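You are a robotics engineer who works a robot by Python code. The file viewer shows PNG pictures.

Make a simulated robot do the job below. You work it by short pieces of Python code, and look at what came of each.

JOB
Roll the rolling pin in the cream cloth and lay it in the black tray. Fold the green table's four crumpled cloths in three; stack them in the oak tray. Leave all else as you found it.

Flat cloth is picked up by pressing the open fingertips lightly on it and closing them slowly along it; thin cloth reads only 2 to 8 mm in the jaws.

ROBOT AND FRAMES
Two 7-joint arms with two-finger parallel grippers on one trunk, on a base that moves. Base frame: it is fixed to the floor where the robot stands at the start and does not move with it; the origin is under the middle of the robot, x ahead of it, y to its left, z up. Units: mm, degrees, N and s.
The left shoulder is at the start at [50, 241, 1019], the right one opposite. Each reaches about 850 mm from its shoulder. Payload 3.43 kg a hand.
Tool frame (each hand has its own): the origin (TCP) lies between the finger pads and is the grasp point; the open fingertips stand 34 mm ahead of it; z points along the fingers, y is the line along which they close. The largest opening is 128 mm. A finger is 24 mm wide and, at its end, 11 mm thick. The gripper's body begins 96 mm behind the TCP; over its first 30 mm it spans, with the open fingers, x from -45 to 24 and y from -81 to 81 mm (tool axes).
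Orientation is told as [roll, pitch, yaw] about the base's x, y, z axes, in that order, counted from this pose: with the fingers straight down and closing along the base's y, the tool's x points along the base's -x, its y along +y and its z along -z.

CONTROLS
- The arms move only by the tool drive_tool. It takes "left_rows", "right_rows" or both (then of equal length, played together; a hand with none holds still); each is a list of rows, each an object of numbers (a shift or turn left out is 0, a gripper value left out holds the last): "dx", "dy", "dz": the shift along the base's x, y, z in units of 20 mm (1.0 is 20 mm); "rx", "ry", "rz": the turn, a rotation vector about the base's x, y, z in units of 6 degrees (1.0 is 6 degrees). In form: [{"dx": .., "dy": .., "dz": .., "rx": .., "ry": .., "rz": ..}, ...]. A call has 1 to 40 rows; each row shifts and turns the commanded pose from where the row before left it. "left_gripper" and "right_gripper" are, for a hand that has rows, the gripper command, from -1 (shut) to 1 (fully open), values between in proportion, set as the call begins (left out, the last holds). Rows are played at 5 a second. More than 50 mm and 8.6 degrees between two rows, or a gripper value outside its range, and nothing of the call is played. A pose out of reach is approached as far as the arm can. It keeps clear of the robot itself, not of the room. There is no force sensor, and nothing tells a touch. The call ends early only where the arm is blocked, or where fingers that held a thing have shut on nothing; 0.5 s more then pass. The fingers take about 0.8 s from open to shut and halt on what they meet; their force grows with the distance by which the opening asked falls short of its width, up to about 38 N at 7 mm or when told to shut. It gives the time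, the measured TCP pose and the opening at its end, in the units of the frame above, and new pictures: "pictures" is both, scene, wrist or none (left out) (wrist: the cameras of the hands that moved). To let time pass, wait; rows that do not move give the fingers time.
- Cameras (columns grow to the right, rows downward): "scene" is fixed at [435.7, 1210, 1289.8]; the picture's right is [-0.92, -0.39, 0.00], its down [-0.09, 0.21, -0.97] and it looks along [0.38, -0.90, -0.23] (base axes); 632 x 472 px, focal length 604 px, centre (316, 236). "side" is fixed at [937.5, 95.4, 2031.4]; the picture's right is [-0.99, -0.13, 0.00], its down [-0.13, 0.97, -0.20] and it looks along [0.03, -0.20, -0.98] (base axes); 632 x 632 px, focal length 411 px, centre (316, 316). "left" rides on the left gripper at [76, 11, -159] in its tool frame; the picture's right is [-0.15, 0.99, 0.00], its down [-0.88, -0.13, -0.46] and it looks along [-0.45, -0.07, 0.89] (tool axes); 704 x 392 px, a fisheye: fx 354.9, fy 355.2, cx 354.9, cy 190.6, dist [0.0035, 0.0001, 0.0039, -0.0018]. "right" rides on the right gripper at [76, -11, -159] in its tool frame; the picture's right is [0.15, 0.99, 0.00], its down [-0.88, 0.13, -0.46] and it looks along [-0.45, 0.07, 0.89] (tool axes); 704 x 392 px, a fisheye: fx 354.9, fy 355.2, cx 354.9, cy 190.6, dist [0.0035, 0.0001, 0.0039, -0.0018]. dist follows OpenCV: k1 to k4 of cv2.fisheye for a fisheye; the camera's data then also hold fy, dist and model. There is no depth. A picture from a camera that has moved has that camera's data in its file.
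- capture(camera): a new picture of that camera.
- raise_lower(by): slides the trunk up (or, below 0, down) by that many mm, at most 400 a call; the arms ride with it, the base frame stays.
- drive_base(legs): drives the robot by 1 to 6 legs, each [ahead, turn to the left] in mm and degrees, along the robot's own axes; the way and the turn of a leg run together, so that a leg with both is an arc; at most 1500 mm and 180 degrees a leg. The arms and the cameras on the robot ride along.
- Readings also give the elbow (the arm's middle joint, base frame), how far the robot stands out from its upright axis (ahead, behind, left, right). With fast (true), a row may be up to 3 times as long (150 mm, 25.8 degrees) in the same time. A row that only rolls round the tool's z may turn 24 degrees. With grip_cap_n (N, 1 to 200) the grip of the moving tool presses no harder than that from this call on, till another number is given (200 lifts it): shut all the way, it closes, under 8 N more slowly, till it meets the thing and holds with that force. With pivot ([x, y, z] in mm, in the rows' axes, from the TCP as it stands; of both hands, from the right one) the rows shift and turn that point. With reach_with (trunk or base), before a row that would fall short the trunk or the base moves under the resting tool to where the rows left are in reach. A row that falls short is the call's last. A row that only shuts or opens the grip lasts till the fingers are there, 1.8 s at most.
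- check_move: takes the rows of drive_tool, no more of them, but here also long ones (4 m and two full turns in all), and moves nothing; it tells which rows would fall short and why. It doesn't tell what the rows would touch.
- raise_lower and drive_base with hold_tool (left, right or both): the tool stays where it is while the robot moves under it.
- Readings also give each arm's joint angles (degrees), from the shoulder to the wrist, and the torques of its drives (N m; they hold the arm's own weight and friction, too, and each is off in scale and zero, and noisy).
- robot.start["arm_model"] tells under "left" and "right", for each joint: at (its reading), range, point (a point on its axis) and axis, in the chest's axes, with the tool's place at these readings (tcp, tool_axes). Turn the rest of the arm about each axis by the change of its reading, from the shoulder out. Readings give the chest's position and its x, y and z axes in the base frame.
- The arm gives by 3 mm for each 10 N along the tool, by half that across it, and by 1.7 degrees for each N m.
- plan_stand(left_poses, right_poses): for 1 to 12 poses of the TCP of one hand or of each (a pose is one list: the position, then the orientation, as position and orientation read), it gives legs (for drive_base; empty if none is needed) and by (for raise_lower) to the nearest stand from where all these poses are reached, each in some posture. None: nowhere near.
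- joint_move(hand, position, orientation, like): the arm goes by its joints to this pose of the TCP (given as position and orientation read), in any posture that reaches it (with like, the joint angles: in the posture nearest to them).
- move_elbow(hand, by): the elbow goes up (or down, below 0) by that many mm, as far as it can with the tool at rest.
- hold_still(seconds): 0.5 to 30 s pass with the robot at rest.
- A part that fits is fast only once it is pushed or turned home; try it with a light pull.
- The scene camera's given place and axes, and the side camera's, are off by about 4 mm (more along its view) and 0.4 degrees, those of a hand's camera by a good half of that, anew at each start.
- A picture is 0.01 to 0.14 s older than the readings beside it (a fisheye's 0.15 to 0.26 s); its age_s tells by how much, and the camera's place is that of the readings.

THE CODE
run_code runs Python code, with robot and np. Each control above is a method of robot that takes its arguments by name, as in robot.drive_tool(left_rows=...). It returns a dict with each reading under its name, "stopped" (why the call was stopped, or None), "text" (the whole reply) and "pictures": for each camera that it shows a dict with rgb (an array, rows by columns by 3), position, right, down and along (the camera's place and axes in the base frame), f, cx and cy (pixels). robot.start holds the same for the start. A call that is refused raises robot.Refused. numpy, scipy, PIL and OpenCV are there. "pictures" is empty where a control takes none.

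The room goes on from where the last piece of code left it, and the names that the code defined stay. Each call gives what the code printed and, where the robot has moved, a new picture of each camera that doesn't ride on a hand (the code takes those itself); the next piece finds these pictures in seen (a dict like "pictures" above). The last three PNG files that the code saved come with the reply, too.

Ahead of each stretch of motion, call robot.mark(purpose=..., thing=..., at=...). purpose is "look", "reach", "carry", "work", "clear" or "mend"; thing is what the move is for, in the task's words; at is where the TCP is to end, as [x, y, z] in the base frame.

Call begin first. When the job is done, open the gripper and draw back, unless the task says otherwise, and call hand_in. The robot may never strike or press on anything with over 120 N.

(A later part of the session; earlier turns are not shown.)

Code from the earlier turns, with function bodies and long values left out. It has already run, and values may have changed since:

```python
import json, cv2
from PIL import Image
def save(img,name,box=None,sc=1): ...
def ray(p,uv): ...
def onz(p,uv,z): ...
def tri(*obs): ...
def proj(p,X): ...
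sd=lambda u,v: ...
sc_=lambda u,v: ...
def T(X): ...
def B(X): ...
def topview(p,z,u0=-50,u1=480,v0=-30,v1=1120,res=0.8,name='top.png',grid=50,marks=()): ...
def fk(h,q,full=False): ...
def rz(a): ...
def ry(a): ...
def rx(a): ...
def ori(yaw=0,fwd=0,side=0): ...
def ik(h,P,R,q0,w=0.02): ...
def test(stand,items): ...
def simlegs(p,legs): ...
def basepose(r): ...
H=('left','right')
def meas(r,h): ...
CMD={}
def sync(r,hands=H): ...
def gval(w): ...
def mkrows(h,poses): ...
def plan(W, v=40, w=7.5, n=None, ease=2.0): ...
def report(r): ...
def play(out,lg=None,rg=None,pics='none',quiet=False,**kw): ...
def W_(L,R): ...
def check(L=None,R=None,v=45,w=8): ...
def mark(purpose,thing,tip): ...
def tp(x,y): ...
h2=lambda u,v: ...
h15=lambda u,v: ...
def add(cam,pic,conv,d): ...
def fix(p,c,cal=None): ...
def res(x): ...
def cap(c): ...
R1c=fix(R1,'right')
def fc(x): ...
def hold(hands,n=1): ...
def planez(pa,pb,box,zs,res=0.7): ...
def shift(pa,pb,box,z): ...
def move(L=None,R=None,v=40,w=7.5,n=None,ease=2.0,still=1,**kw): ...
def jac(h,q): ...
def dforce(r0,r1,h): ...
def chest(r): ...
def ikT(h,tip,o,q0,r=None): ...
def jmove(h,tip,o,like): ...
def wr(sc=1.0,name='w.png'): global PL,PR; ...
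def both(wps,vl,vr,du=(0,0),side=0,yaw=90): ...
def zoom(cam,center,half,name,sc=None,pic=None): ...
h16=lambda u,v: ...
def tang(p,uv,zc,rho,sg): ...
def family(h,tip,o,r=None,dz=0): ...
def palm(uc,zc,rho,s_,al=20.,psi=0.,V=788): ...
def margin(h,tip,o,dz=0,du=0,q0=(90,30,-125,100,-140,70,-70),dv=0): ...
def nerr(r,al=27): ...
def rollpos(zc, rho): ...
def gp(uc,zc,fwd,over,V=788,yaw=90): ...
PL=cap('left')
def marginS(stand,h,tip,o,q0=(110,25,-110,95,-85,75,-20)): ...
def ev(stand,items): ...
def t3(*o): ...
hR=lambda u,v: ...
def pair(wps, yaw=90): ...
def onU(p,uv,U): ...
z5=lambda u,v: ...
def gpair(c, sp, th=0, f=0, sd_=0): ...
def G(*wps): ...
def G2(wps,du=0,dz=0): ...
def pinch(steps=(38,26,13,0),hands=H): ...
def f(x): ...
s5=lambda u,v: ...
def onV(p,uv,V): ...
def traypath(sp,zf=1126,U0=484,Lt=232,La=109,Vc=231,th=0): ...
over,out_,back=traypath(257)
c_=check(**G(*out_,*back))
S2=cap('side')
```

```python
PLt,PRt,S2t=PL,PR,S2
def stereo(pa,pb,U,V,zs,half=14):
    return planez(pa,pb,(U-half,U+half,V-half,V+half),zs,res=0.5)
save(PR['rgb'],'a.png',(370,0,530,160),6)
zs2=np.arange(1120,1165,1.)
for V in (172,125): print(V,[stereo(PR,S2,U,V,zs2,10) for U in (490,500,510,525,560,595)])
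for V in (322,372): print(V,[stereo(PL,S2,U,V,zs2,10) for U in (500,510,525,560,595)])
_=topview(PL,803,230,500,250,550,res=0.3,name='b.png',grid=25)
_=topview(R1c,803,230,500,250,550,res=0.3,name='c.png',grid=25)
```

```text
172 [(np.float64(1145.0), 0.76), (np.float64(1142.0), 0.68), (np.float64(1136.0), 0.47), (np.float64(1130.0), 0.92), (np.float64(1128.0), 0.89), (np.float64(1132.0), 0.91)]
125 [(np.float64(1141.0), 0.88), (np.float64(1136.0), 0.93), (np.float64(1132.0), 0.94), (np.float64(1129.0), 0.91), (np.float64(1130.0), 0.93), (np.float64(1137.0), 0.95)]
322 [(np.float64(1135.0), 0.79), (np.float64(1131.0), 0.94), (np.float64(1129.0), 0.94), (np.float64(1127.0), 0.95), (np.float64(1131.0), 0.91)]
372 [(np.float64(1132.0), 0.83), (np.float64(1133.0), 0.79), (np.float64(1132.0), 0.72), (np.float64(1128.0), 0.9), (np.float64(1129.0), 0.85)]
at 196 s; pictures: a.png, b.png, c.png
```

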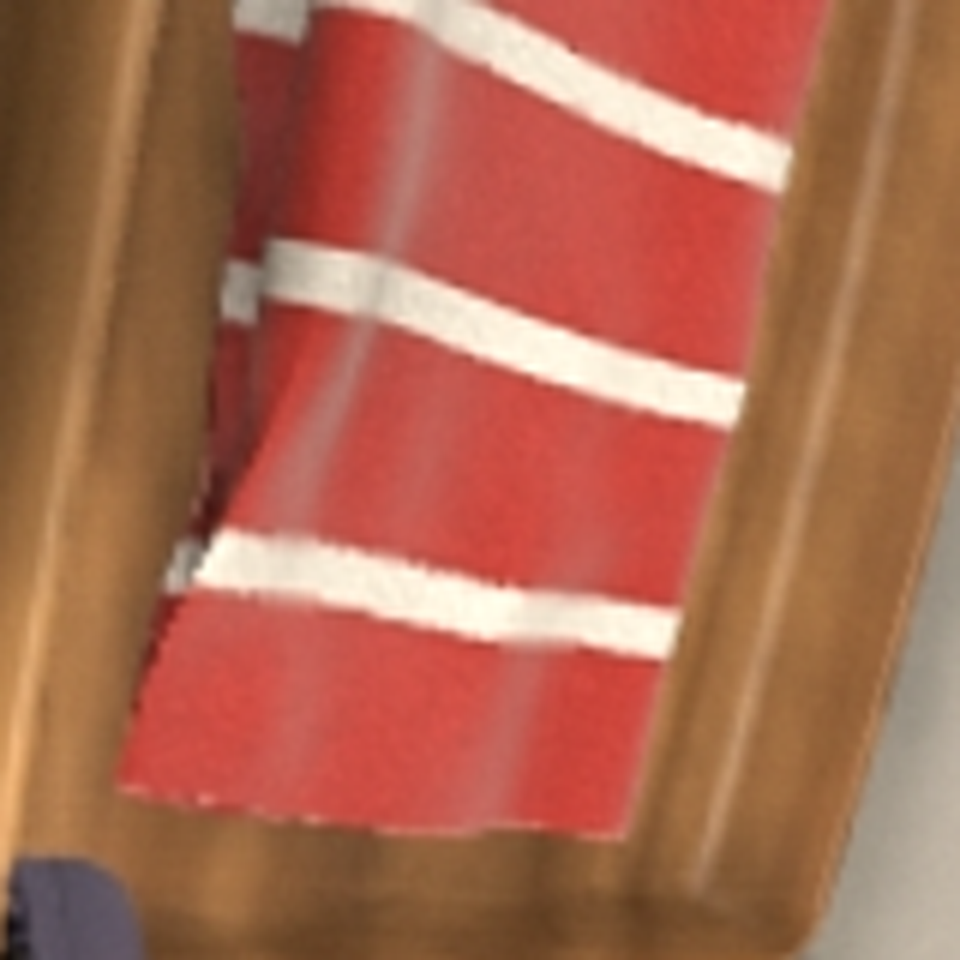

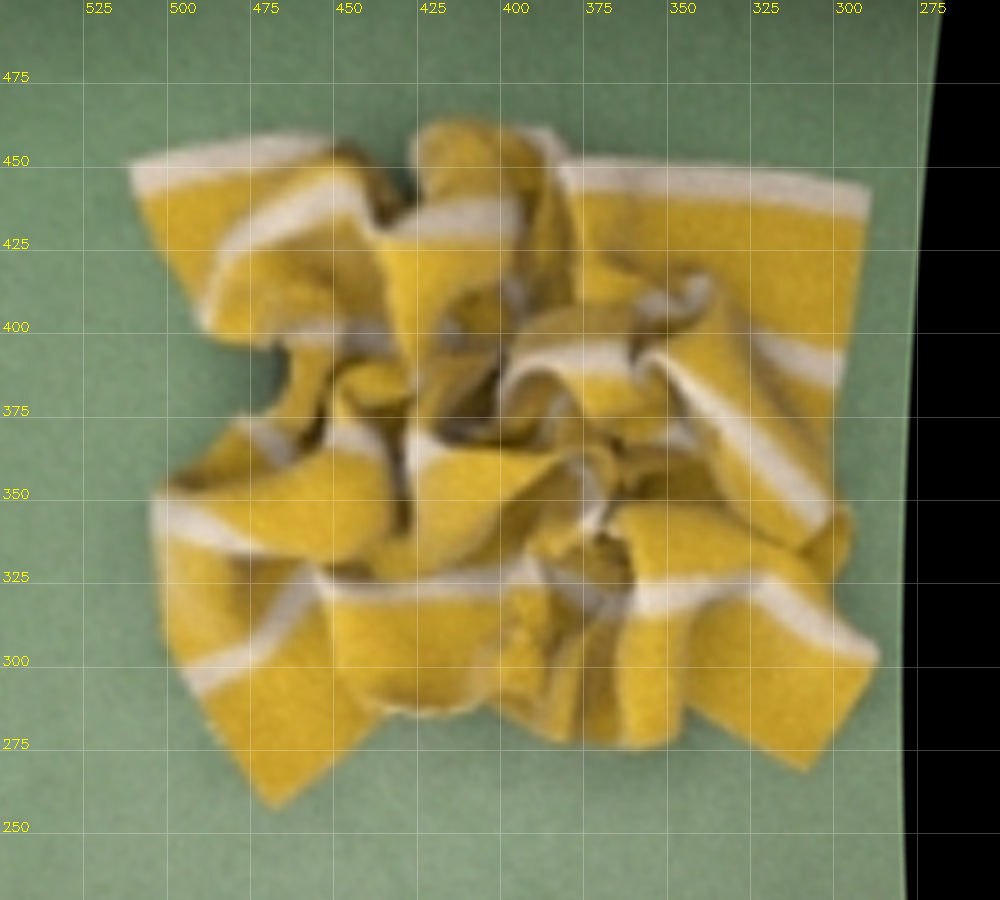

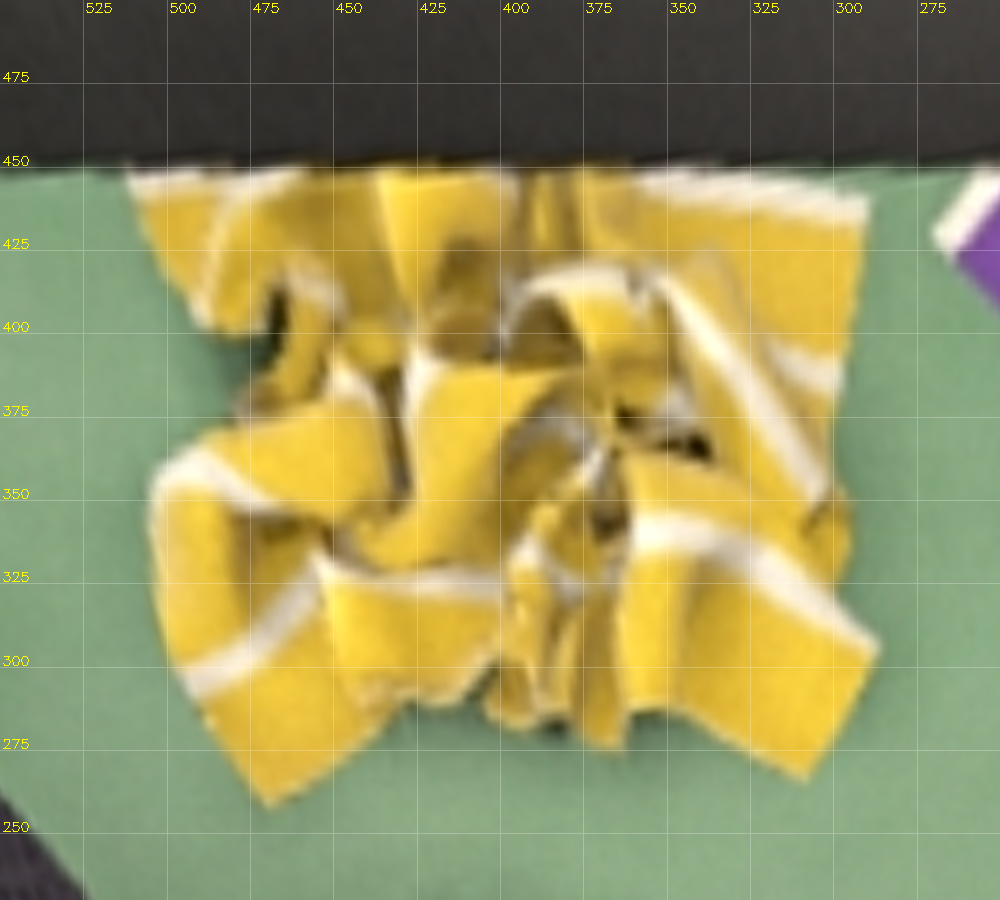

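```python
def corner(h,c,ang,din=30,dside=14,z=799,side=0):
    # c: corner; ang: direction of the side edge (from +U toward +V); returns the pinch pose
    a=np.radians(ang);e1=np.array([np.cos(a),np.sin(a)]);e2=np.array([-np.sin(a),np.cos(a)]);sg=1 if h=='left' else -1
    p=np.array(c)+din*e1-sg*dside*e2
    return (np.array([*p,z]),rz(ang)@ori(90*sg,0,-sg*side))
yl=lambda z,**k:corner('left',(258,468),35,z=z,**k)
yr=lambda z,**k:corner('right',(268,308),-31,z=z,**k)
Lw=[((305,430,1130),(100,14,0)),yl(870,side=0)];Rw=[((305,190,1130),(-100,14,0)),yr(880,dside=-14)]
c_=check(L=Lw+[yl(799),yl(799)],R=Rw+[yr(850,dside=0),yr(799,dside=16)])
c_=check(L=Lw,R=Rw)
mark('reach','yellow cloth',yl(799)[0])
if 'every row' in c_['text']:
    r=move(L=Lw,R=Rw,v=42,lg=44,rg=40);wr()
```

```text
14 rows: every row is in reach
10 rows: every row is in reach
left tip [289.5 473.4 870. ] err [-1.1 -0.3  0. ] aerr 0.2 w 44.1 q [  94.   32. -112.   87.  -86.   70.   -1.]
right tip [285.4 280.8 880.4] err [-1.1  0.3  0.4] aerr 0.2 w 40.2 q [  90.    8. -106.   73.  -85.   75.    4.]
{'time': 198.4, "left joints allow a turn about the tool's z of": [170.0, -170.0], "right joints allow a turn about the tool's z of": [170.0, -170.0]} chest z 1228.0
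at 198 s; pictures: scene, side, w.png
```

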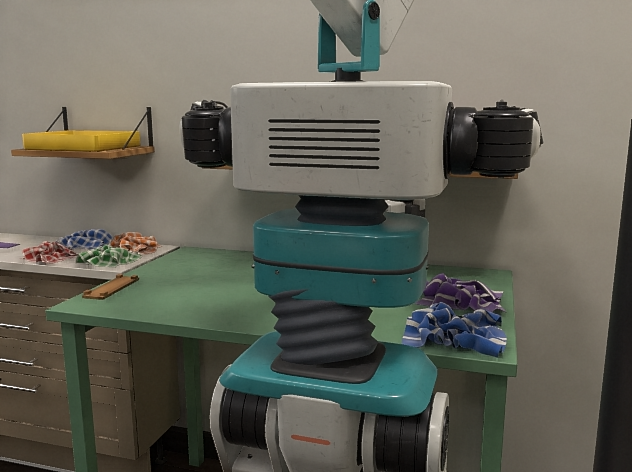

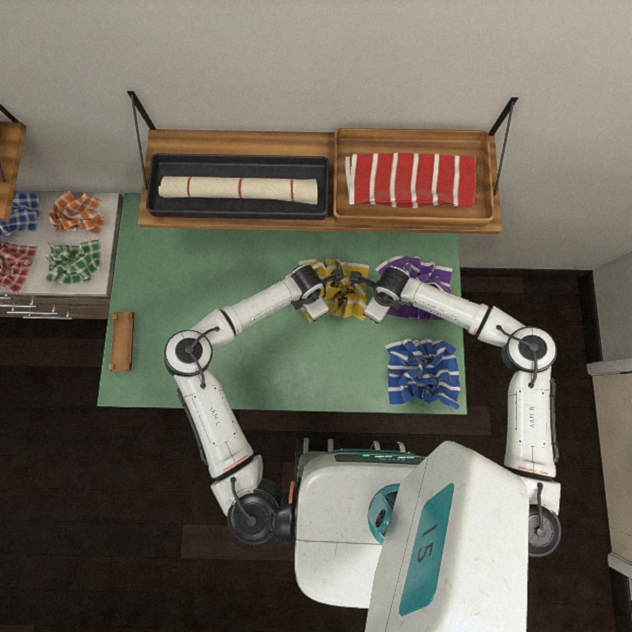

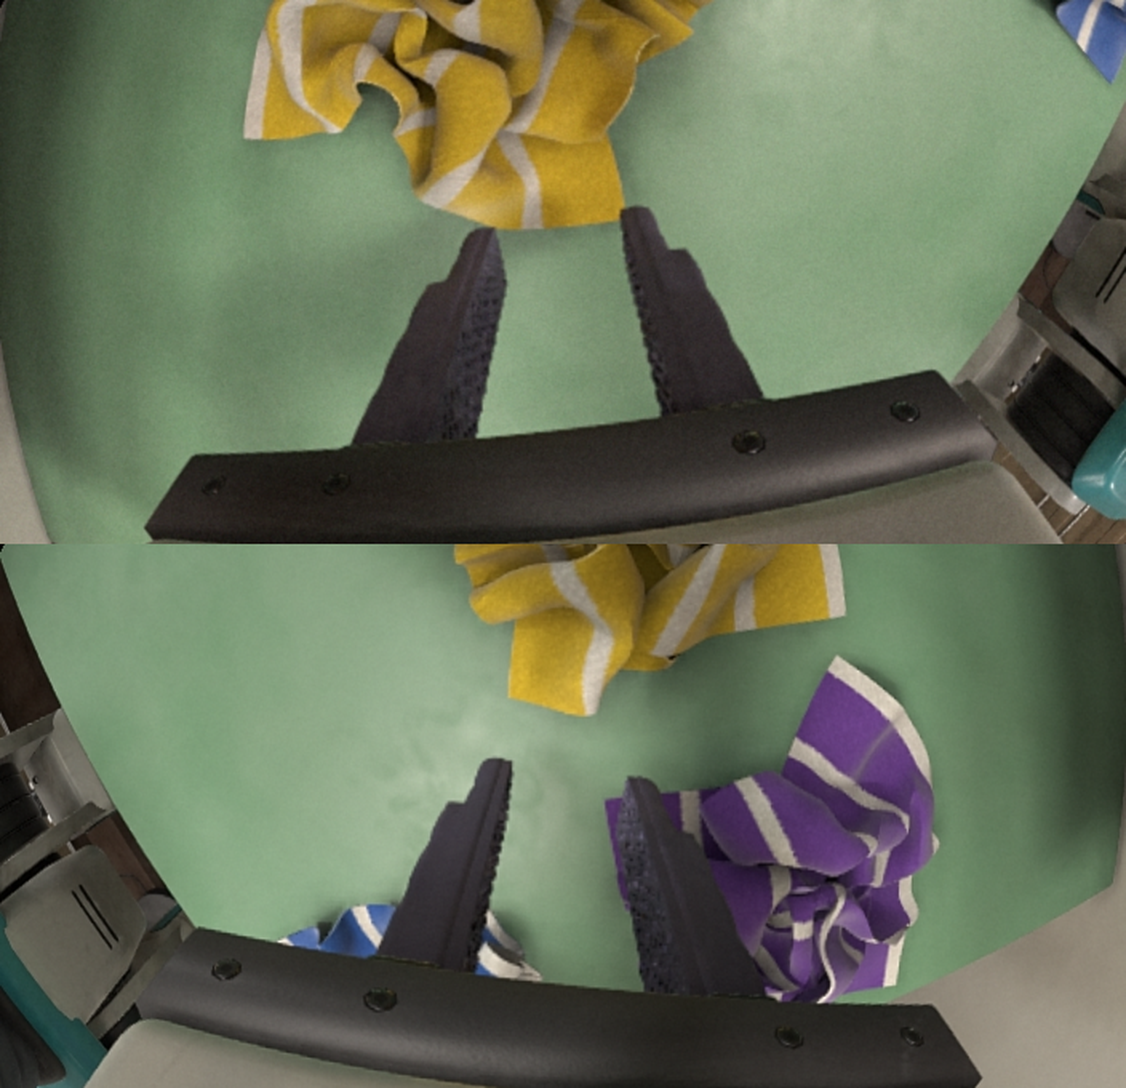

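```python
def foot(pose,w):
    p,R=pose;out=[]
    for sg in(-1,1):
        out.append(np.array([p+R@[x,sg*y,0] for x,y in((-12,w/2),(12,w/2),(12,w/2+11),(-12,w/2+11))]))
    return out
def showfoot(pic,pose,w,name,z=803,half=80):
    p=pose[0];box=(p[0]-half,p[0]+half,p[1]-half,p[1]+half);res=0.2
    topview(pic,z,*box,res=res,name=name,grid=25);im=np.array(Image.open(name))
    for f_ in foot(pose,w): cv2.polylines(im,[np.array([[(box[3]-a[1])/res,(box[1]-a[0])/res] for a in f_],np.int32)],True,(0,255,255),2)
    Image.fromarray(im).save(name)
print('FR',t3((PR,hR(508,697)),(PLt,h16(836,8))),'stripe',t3((PR,hR(590,716)),(PLt,h16(800,17))))
print('FL',T(onz(PL,h16(626,218),801)),T(onz(PL,h16(532,228),802)))
showfoot(PL,yl(799),44,'a.png');showfoot(PR,yr(799,din=27,dside=17),38,'b.png',z=808)
```

```text
FR (array([288.1, 304.8, 865. ]), np.float64(19.0)) stripe (array([315.9, 303.4, 901.1]), np.float64(12.3))
FL [255.4 469.4 801. ] [294.  494.4 802. ]
at 198 s; pictures: a.png, b.png
```

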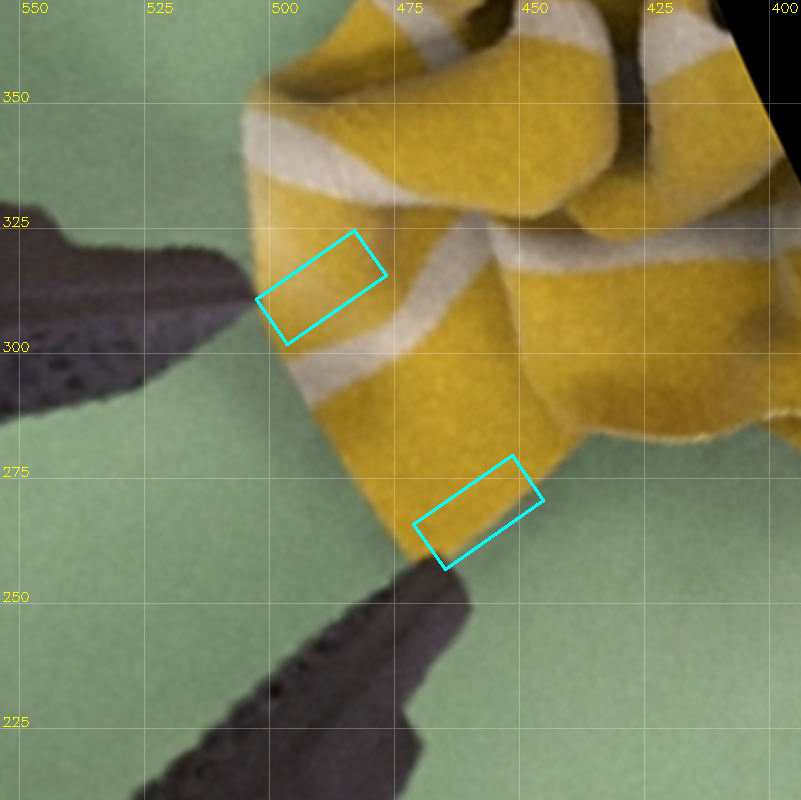

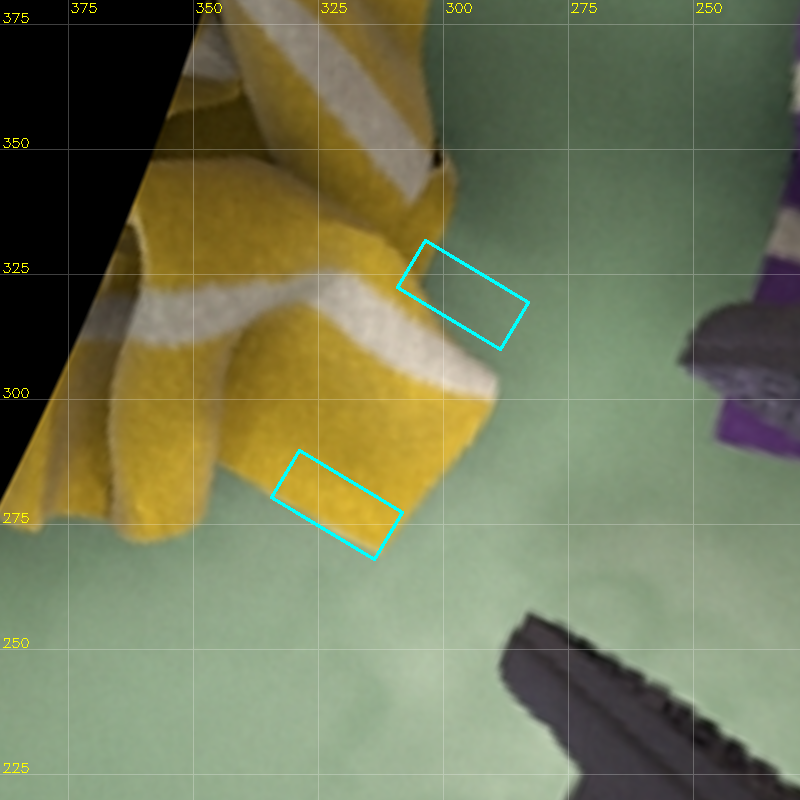

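```python
def pinch(steps,hands=H,quiet=False):
    for w in steps:
        kw={}
        if 'left' in hands: kw['lg']=w
        if 'right' in hands: kw['rg']=w
        out={h:[(CMD[h][0]+[0,0,-0.15],CMD[h][1]),CMD[h]] for h in hands}
        r=play(out,quiet=True,**kw)
    print('widths',r['left_grip_width'],r['right_grip_width'],'t',r['time']);return r
yl=lambda z,**k:corner('left',(256.5,470),33,z=z,**k)
yr=lambda z,**k:corner('right',(268,309),-31,z=z,**k)
r0=r
r=move(L=[yl(830,din=28),yl(799,din=28)],v=[30,14],lg=42,still=0);print(dforce(r0,r,'left'))
wr(name='w0.png')
mark('work','yellow cloth',yl(799,din=28)[0])
r=pinch((29,15,0),['left']);wr()
```

```text
left tip [286.6 473.1 801.5] err [-1.  -0.4  2.5] aerr 0.1 w 41.1 q [  86.   30. -114.   82.  -90.   64.   -3.]
right tip [285.2 280.8 880.7] err [-1.3  0.2  0.7] aerr 0.1 w 40.2 q [  90.    8. -106.   73.  -85.   75.    4.]
{'time': 199.6, "left joints allow a turn about the tool's z of": [160.0, -170.0]} chest z 1228.1
[-1.5  0.9  7.4]
widths 2.4 40.2 t 203.2
at 203 s; pictures: scene, side, w0.png, w.png
```

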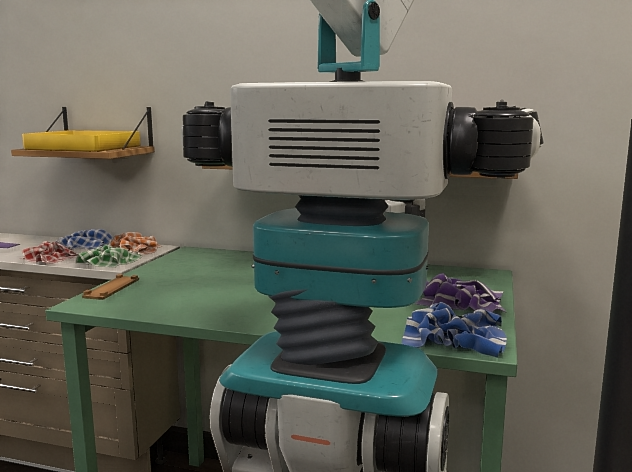

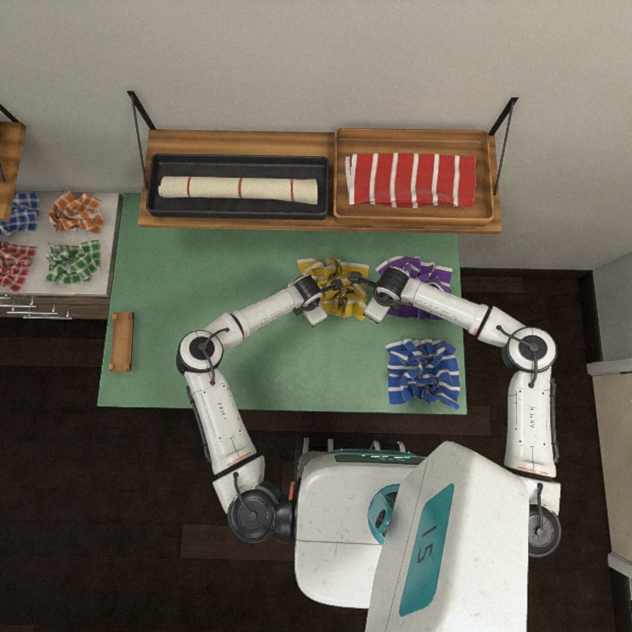

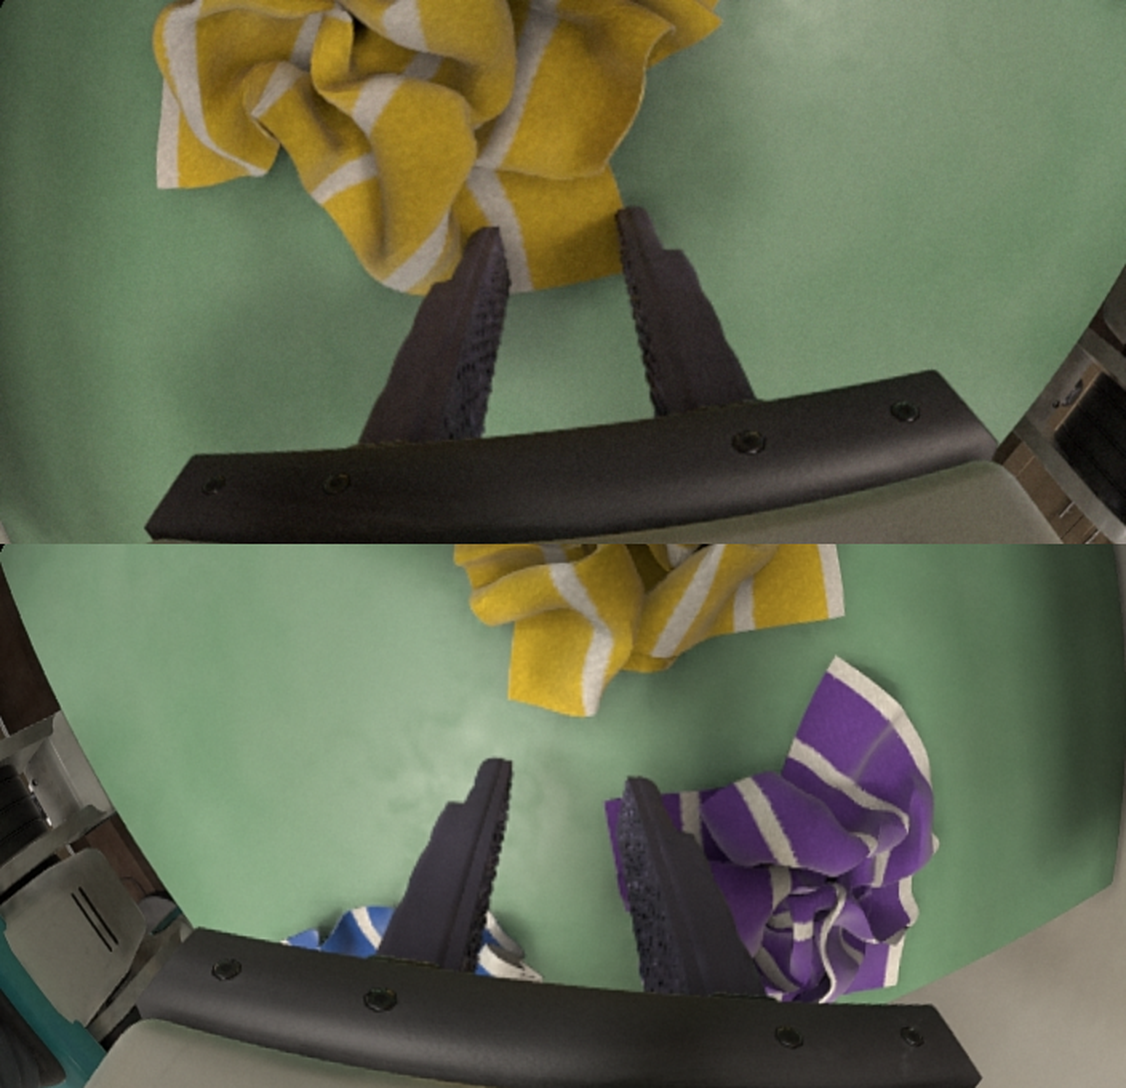

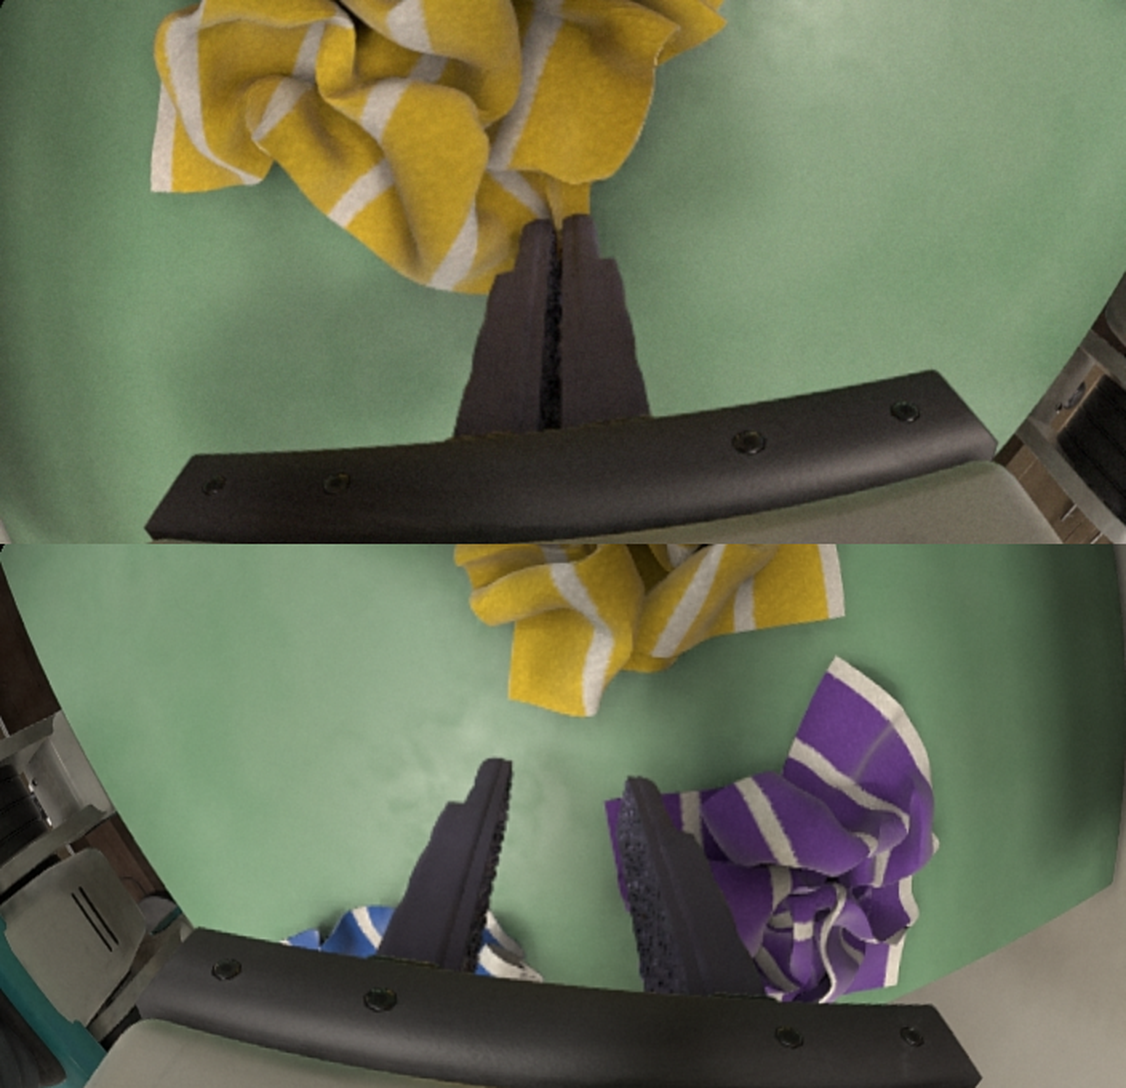

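```python
mark('reach','yellow cloth',yr(799,din=19)[0])
r0=r
r=move(L=[yl(808,din=28,dside=10,side=7),yl(812,din=27,dside=8,side=10)],R=[yr(845,din=19,dside=13),yr(799,din=18,dside=14)],v=[25,14],rg=33,still=0);print(dforce(r0,r,'right'))
wr()
```

```text
left tip [282.5 478.  812.9] err [-1.  -0.   0.9] aerr 0.2 w 2.4 q [  86.   40. -113.   92.  -93.   56.   -3.]
right tip [289.9 311.9 802.5] err [-0.8  0.2  3.5] aerr 0.3 w 33.3 q [  82.   -0. -109.   60.  -88.   69.    1.]
{'time': 205.1, "left joints allow a turn about the tool's z of": [170.0, -170.0], "right joints allow a turn about the tool's z of": [170.0, -170.0]} chest z 1228.1
[-0.8 -0.7  7.9]
at 205 s; pictures: scene, side, w.png
```

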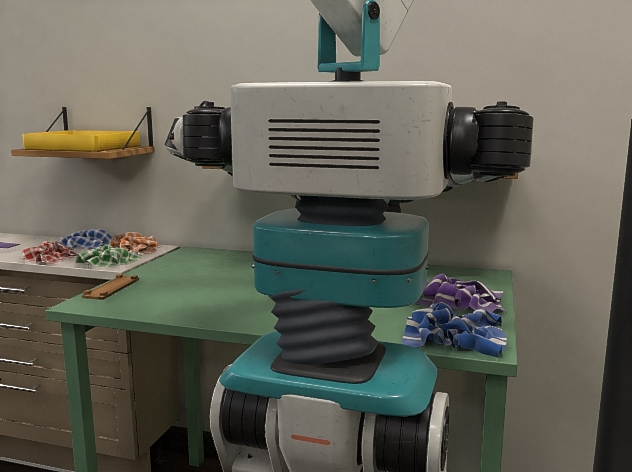

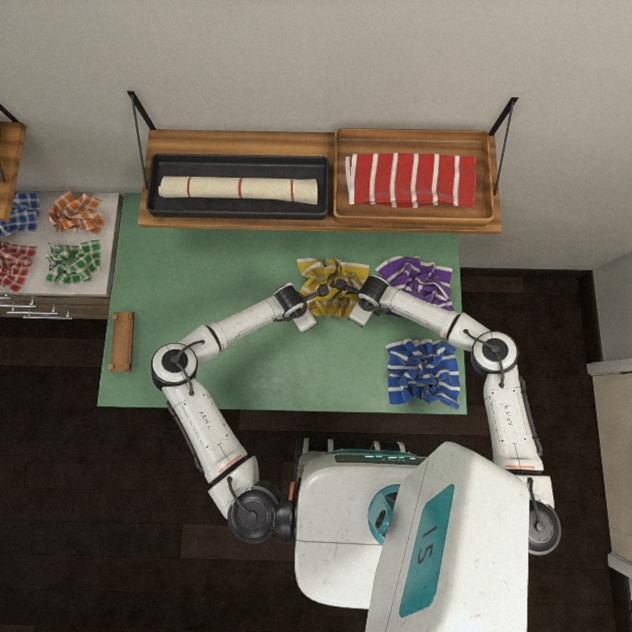

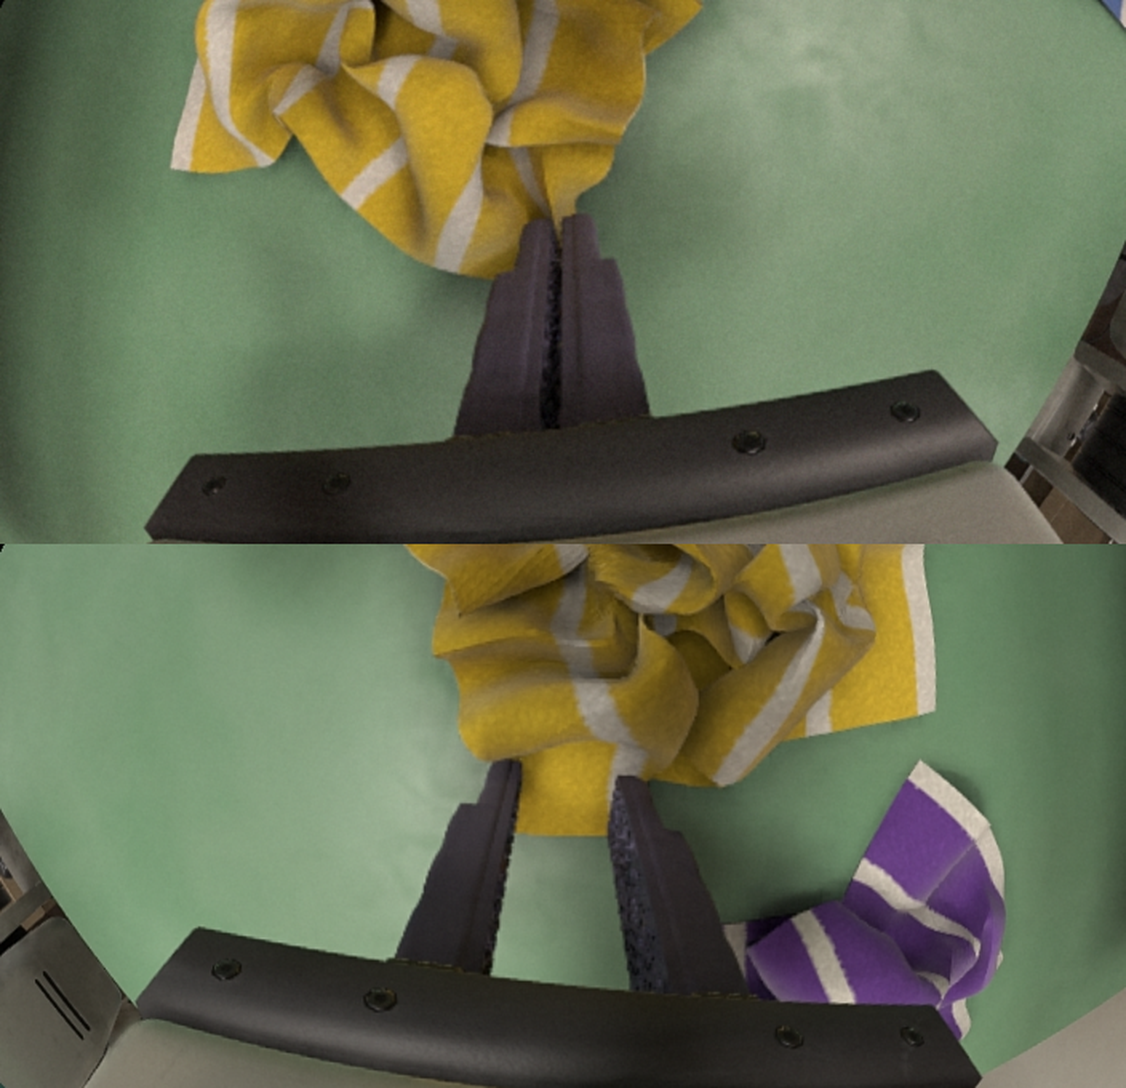

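```python
mark('work','yellow cloth',yr(799,din=18)[0])
r=pinch((23,12,0),['right']);wr()
```

```text
widths 2.4 0.0 t 216.8
at 217 s; pictures: scene, side, w.png
```

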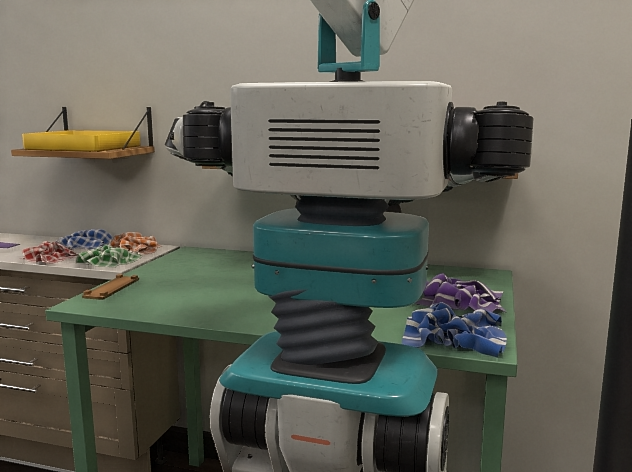

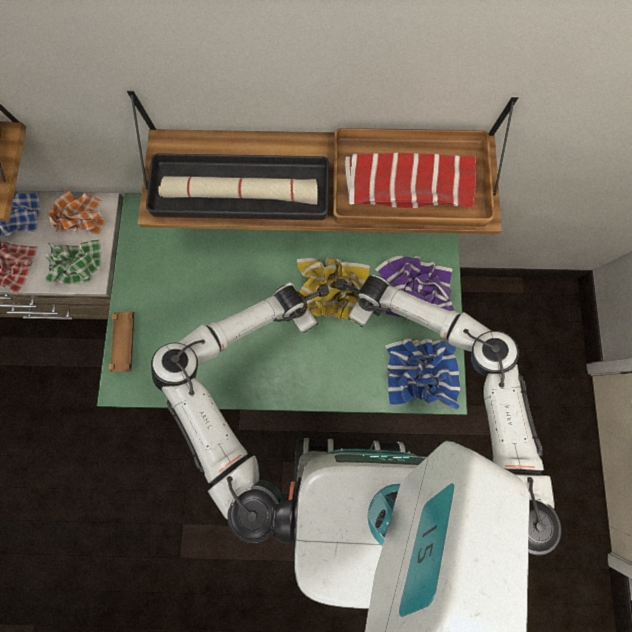

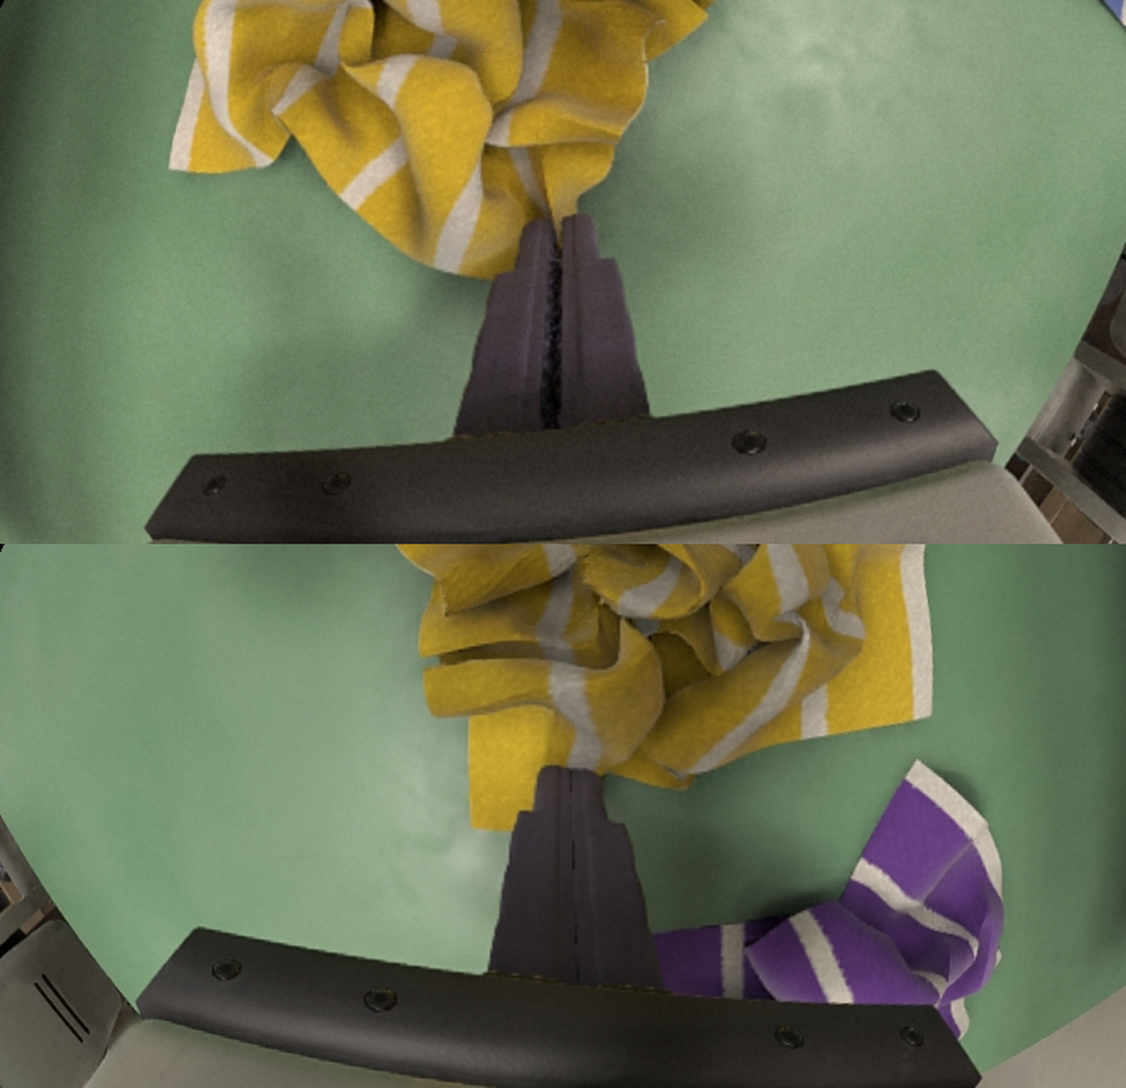

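```python
mark('mend','yellow cloth',yr(799,din=18)[0])
r=move(R=[yr(812,din=18,dside=14)],v=10,still=0,quiet=True)
r=move(R=[yr(832,din=18,dside=14)],v=10,rg=46)
wr()
showfoot(PR,yr(799,din=19,dside=15),46,'b.png',z=804)
```

```text
left tip [282.6 478.  812.6] err [-0.9  0.   0.6] aerr 0.3 w 2.4 q [  86.   40. -113.   92.  -93.   56.   -3.]
right tip [289.4 312.  832.6] err [-1.2  0.3  0.6] aerr 0.3 w 46.2 q [  85.    1. -107.   63.  -87.   72.    2.]
{'time': 218.9, "right joints allow a turn about the tool's z of": [170.0, -170.0]} chest z 1228.0
at 219 s; pictures: scene, side, w.png, b.png
```

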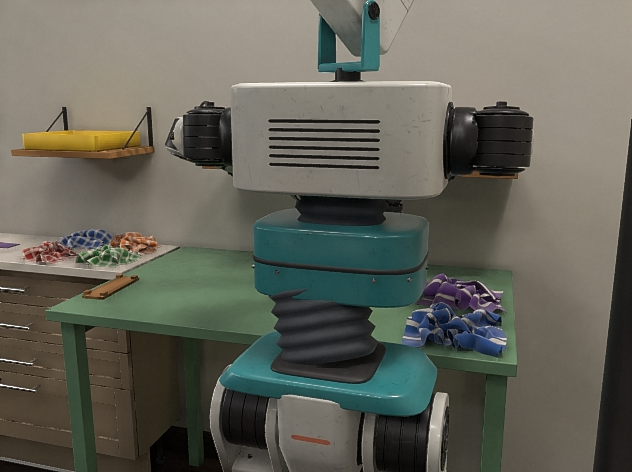

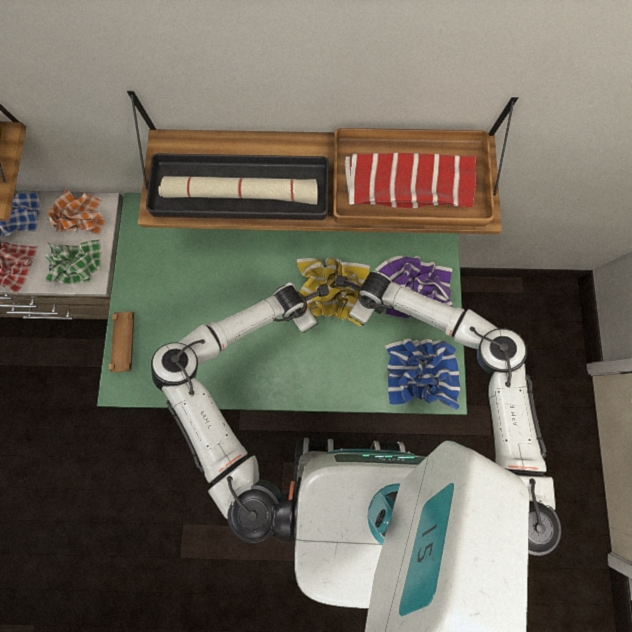

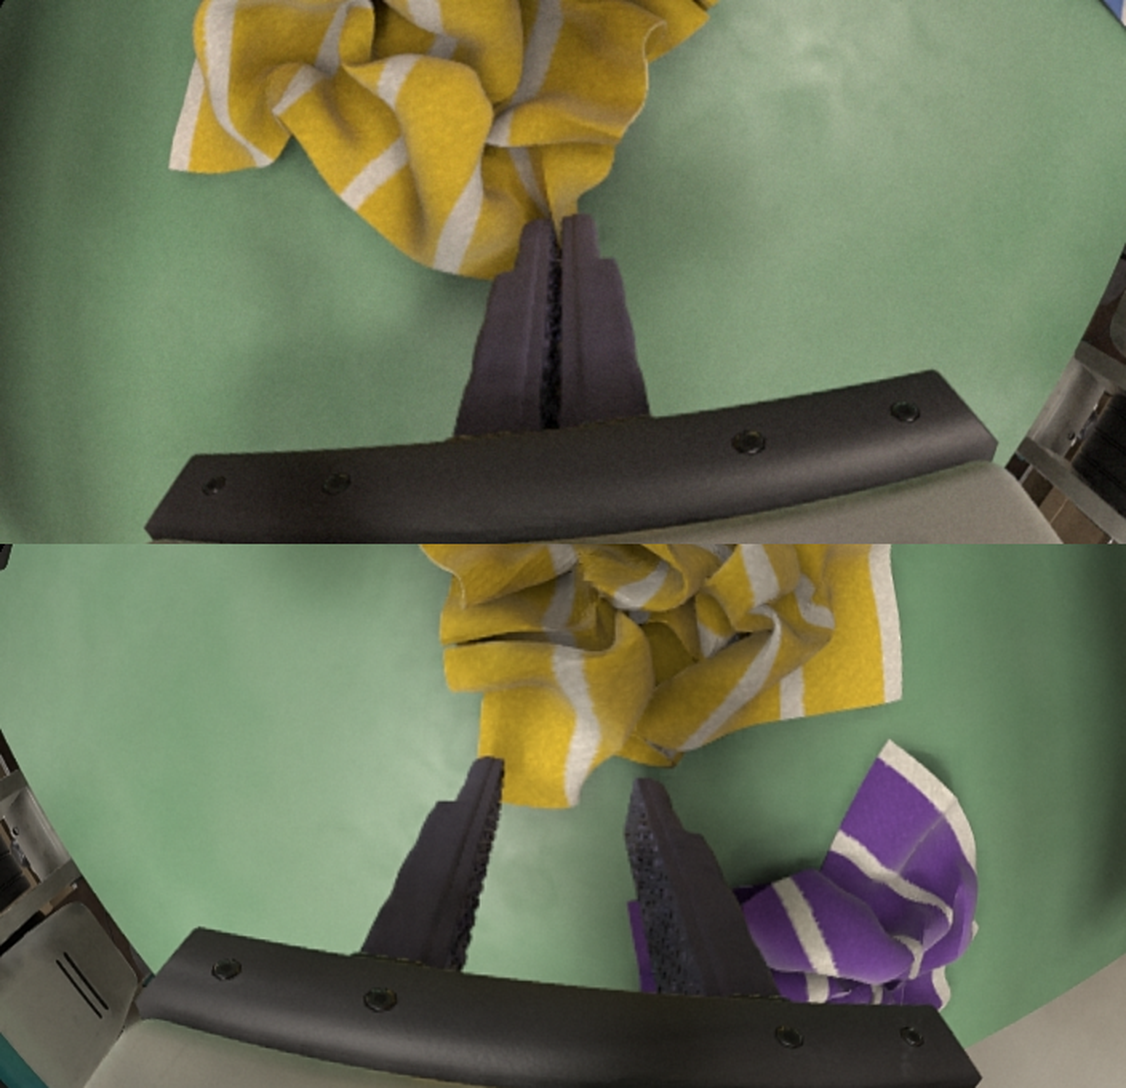

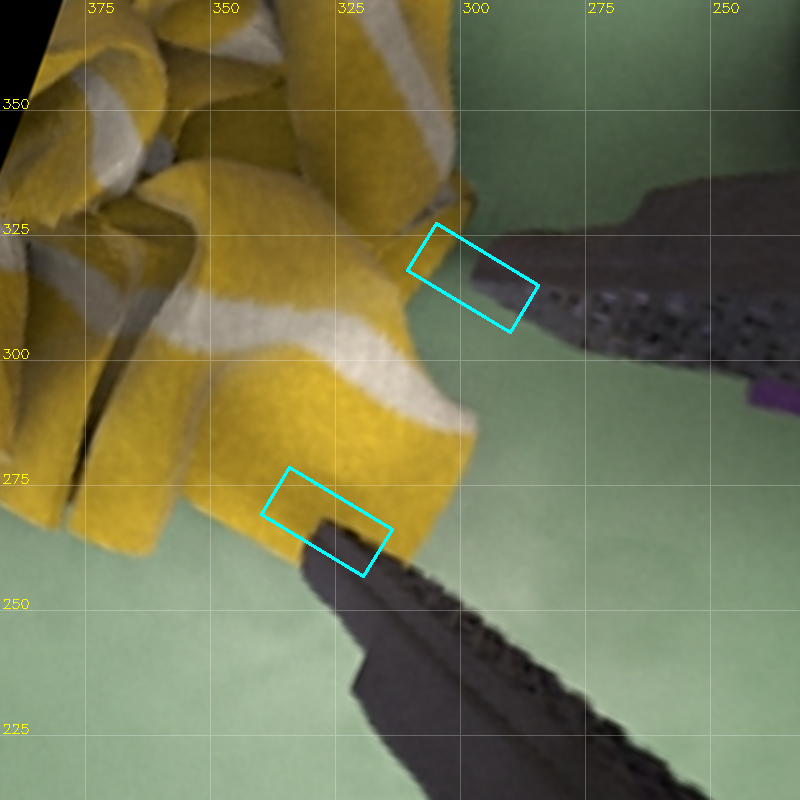

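```python
yr=lambda z,**k:corner('right',(250,316),-29,z=z,**k)
r0=r
r=move(R=[yr(815,din=32,dside=12),yr(798.8,din=32,dside=12)],v=12,rg=42,still=0);print(dforce(r0,r,'right'))
wr(name='w0.png')
r=pinch((28,14,0),['right']);wr()
```

```text
left tip [282.5 477.9 813. ] err [-1.  -0.1  1. ] aerr 0.2 w 2.4 q [  86.   40. -113.   92.  -93.   56.   -3.]
right tip [282.7 311.2 801.4] err [-1.1  0.2  2.6] aerr 0.1 w 42.3 q [  82.    1. -109.   62.  -89.   69.    0.]
{'time': 220.2, "right joints allow a turn about the tool's z of": [170.0, -170.0]} chest z 1228.1
[-0.3 -0.6  4.8]
widths 2.4 4.8 t 228.2
at 228 s; pictures: scene, side, w0.png, w.png
```

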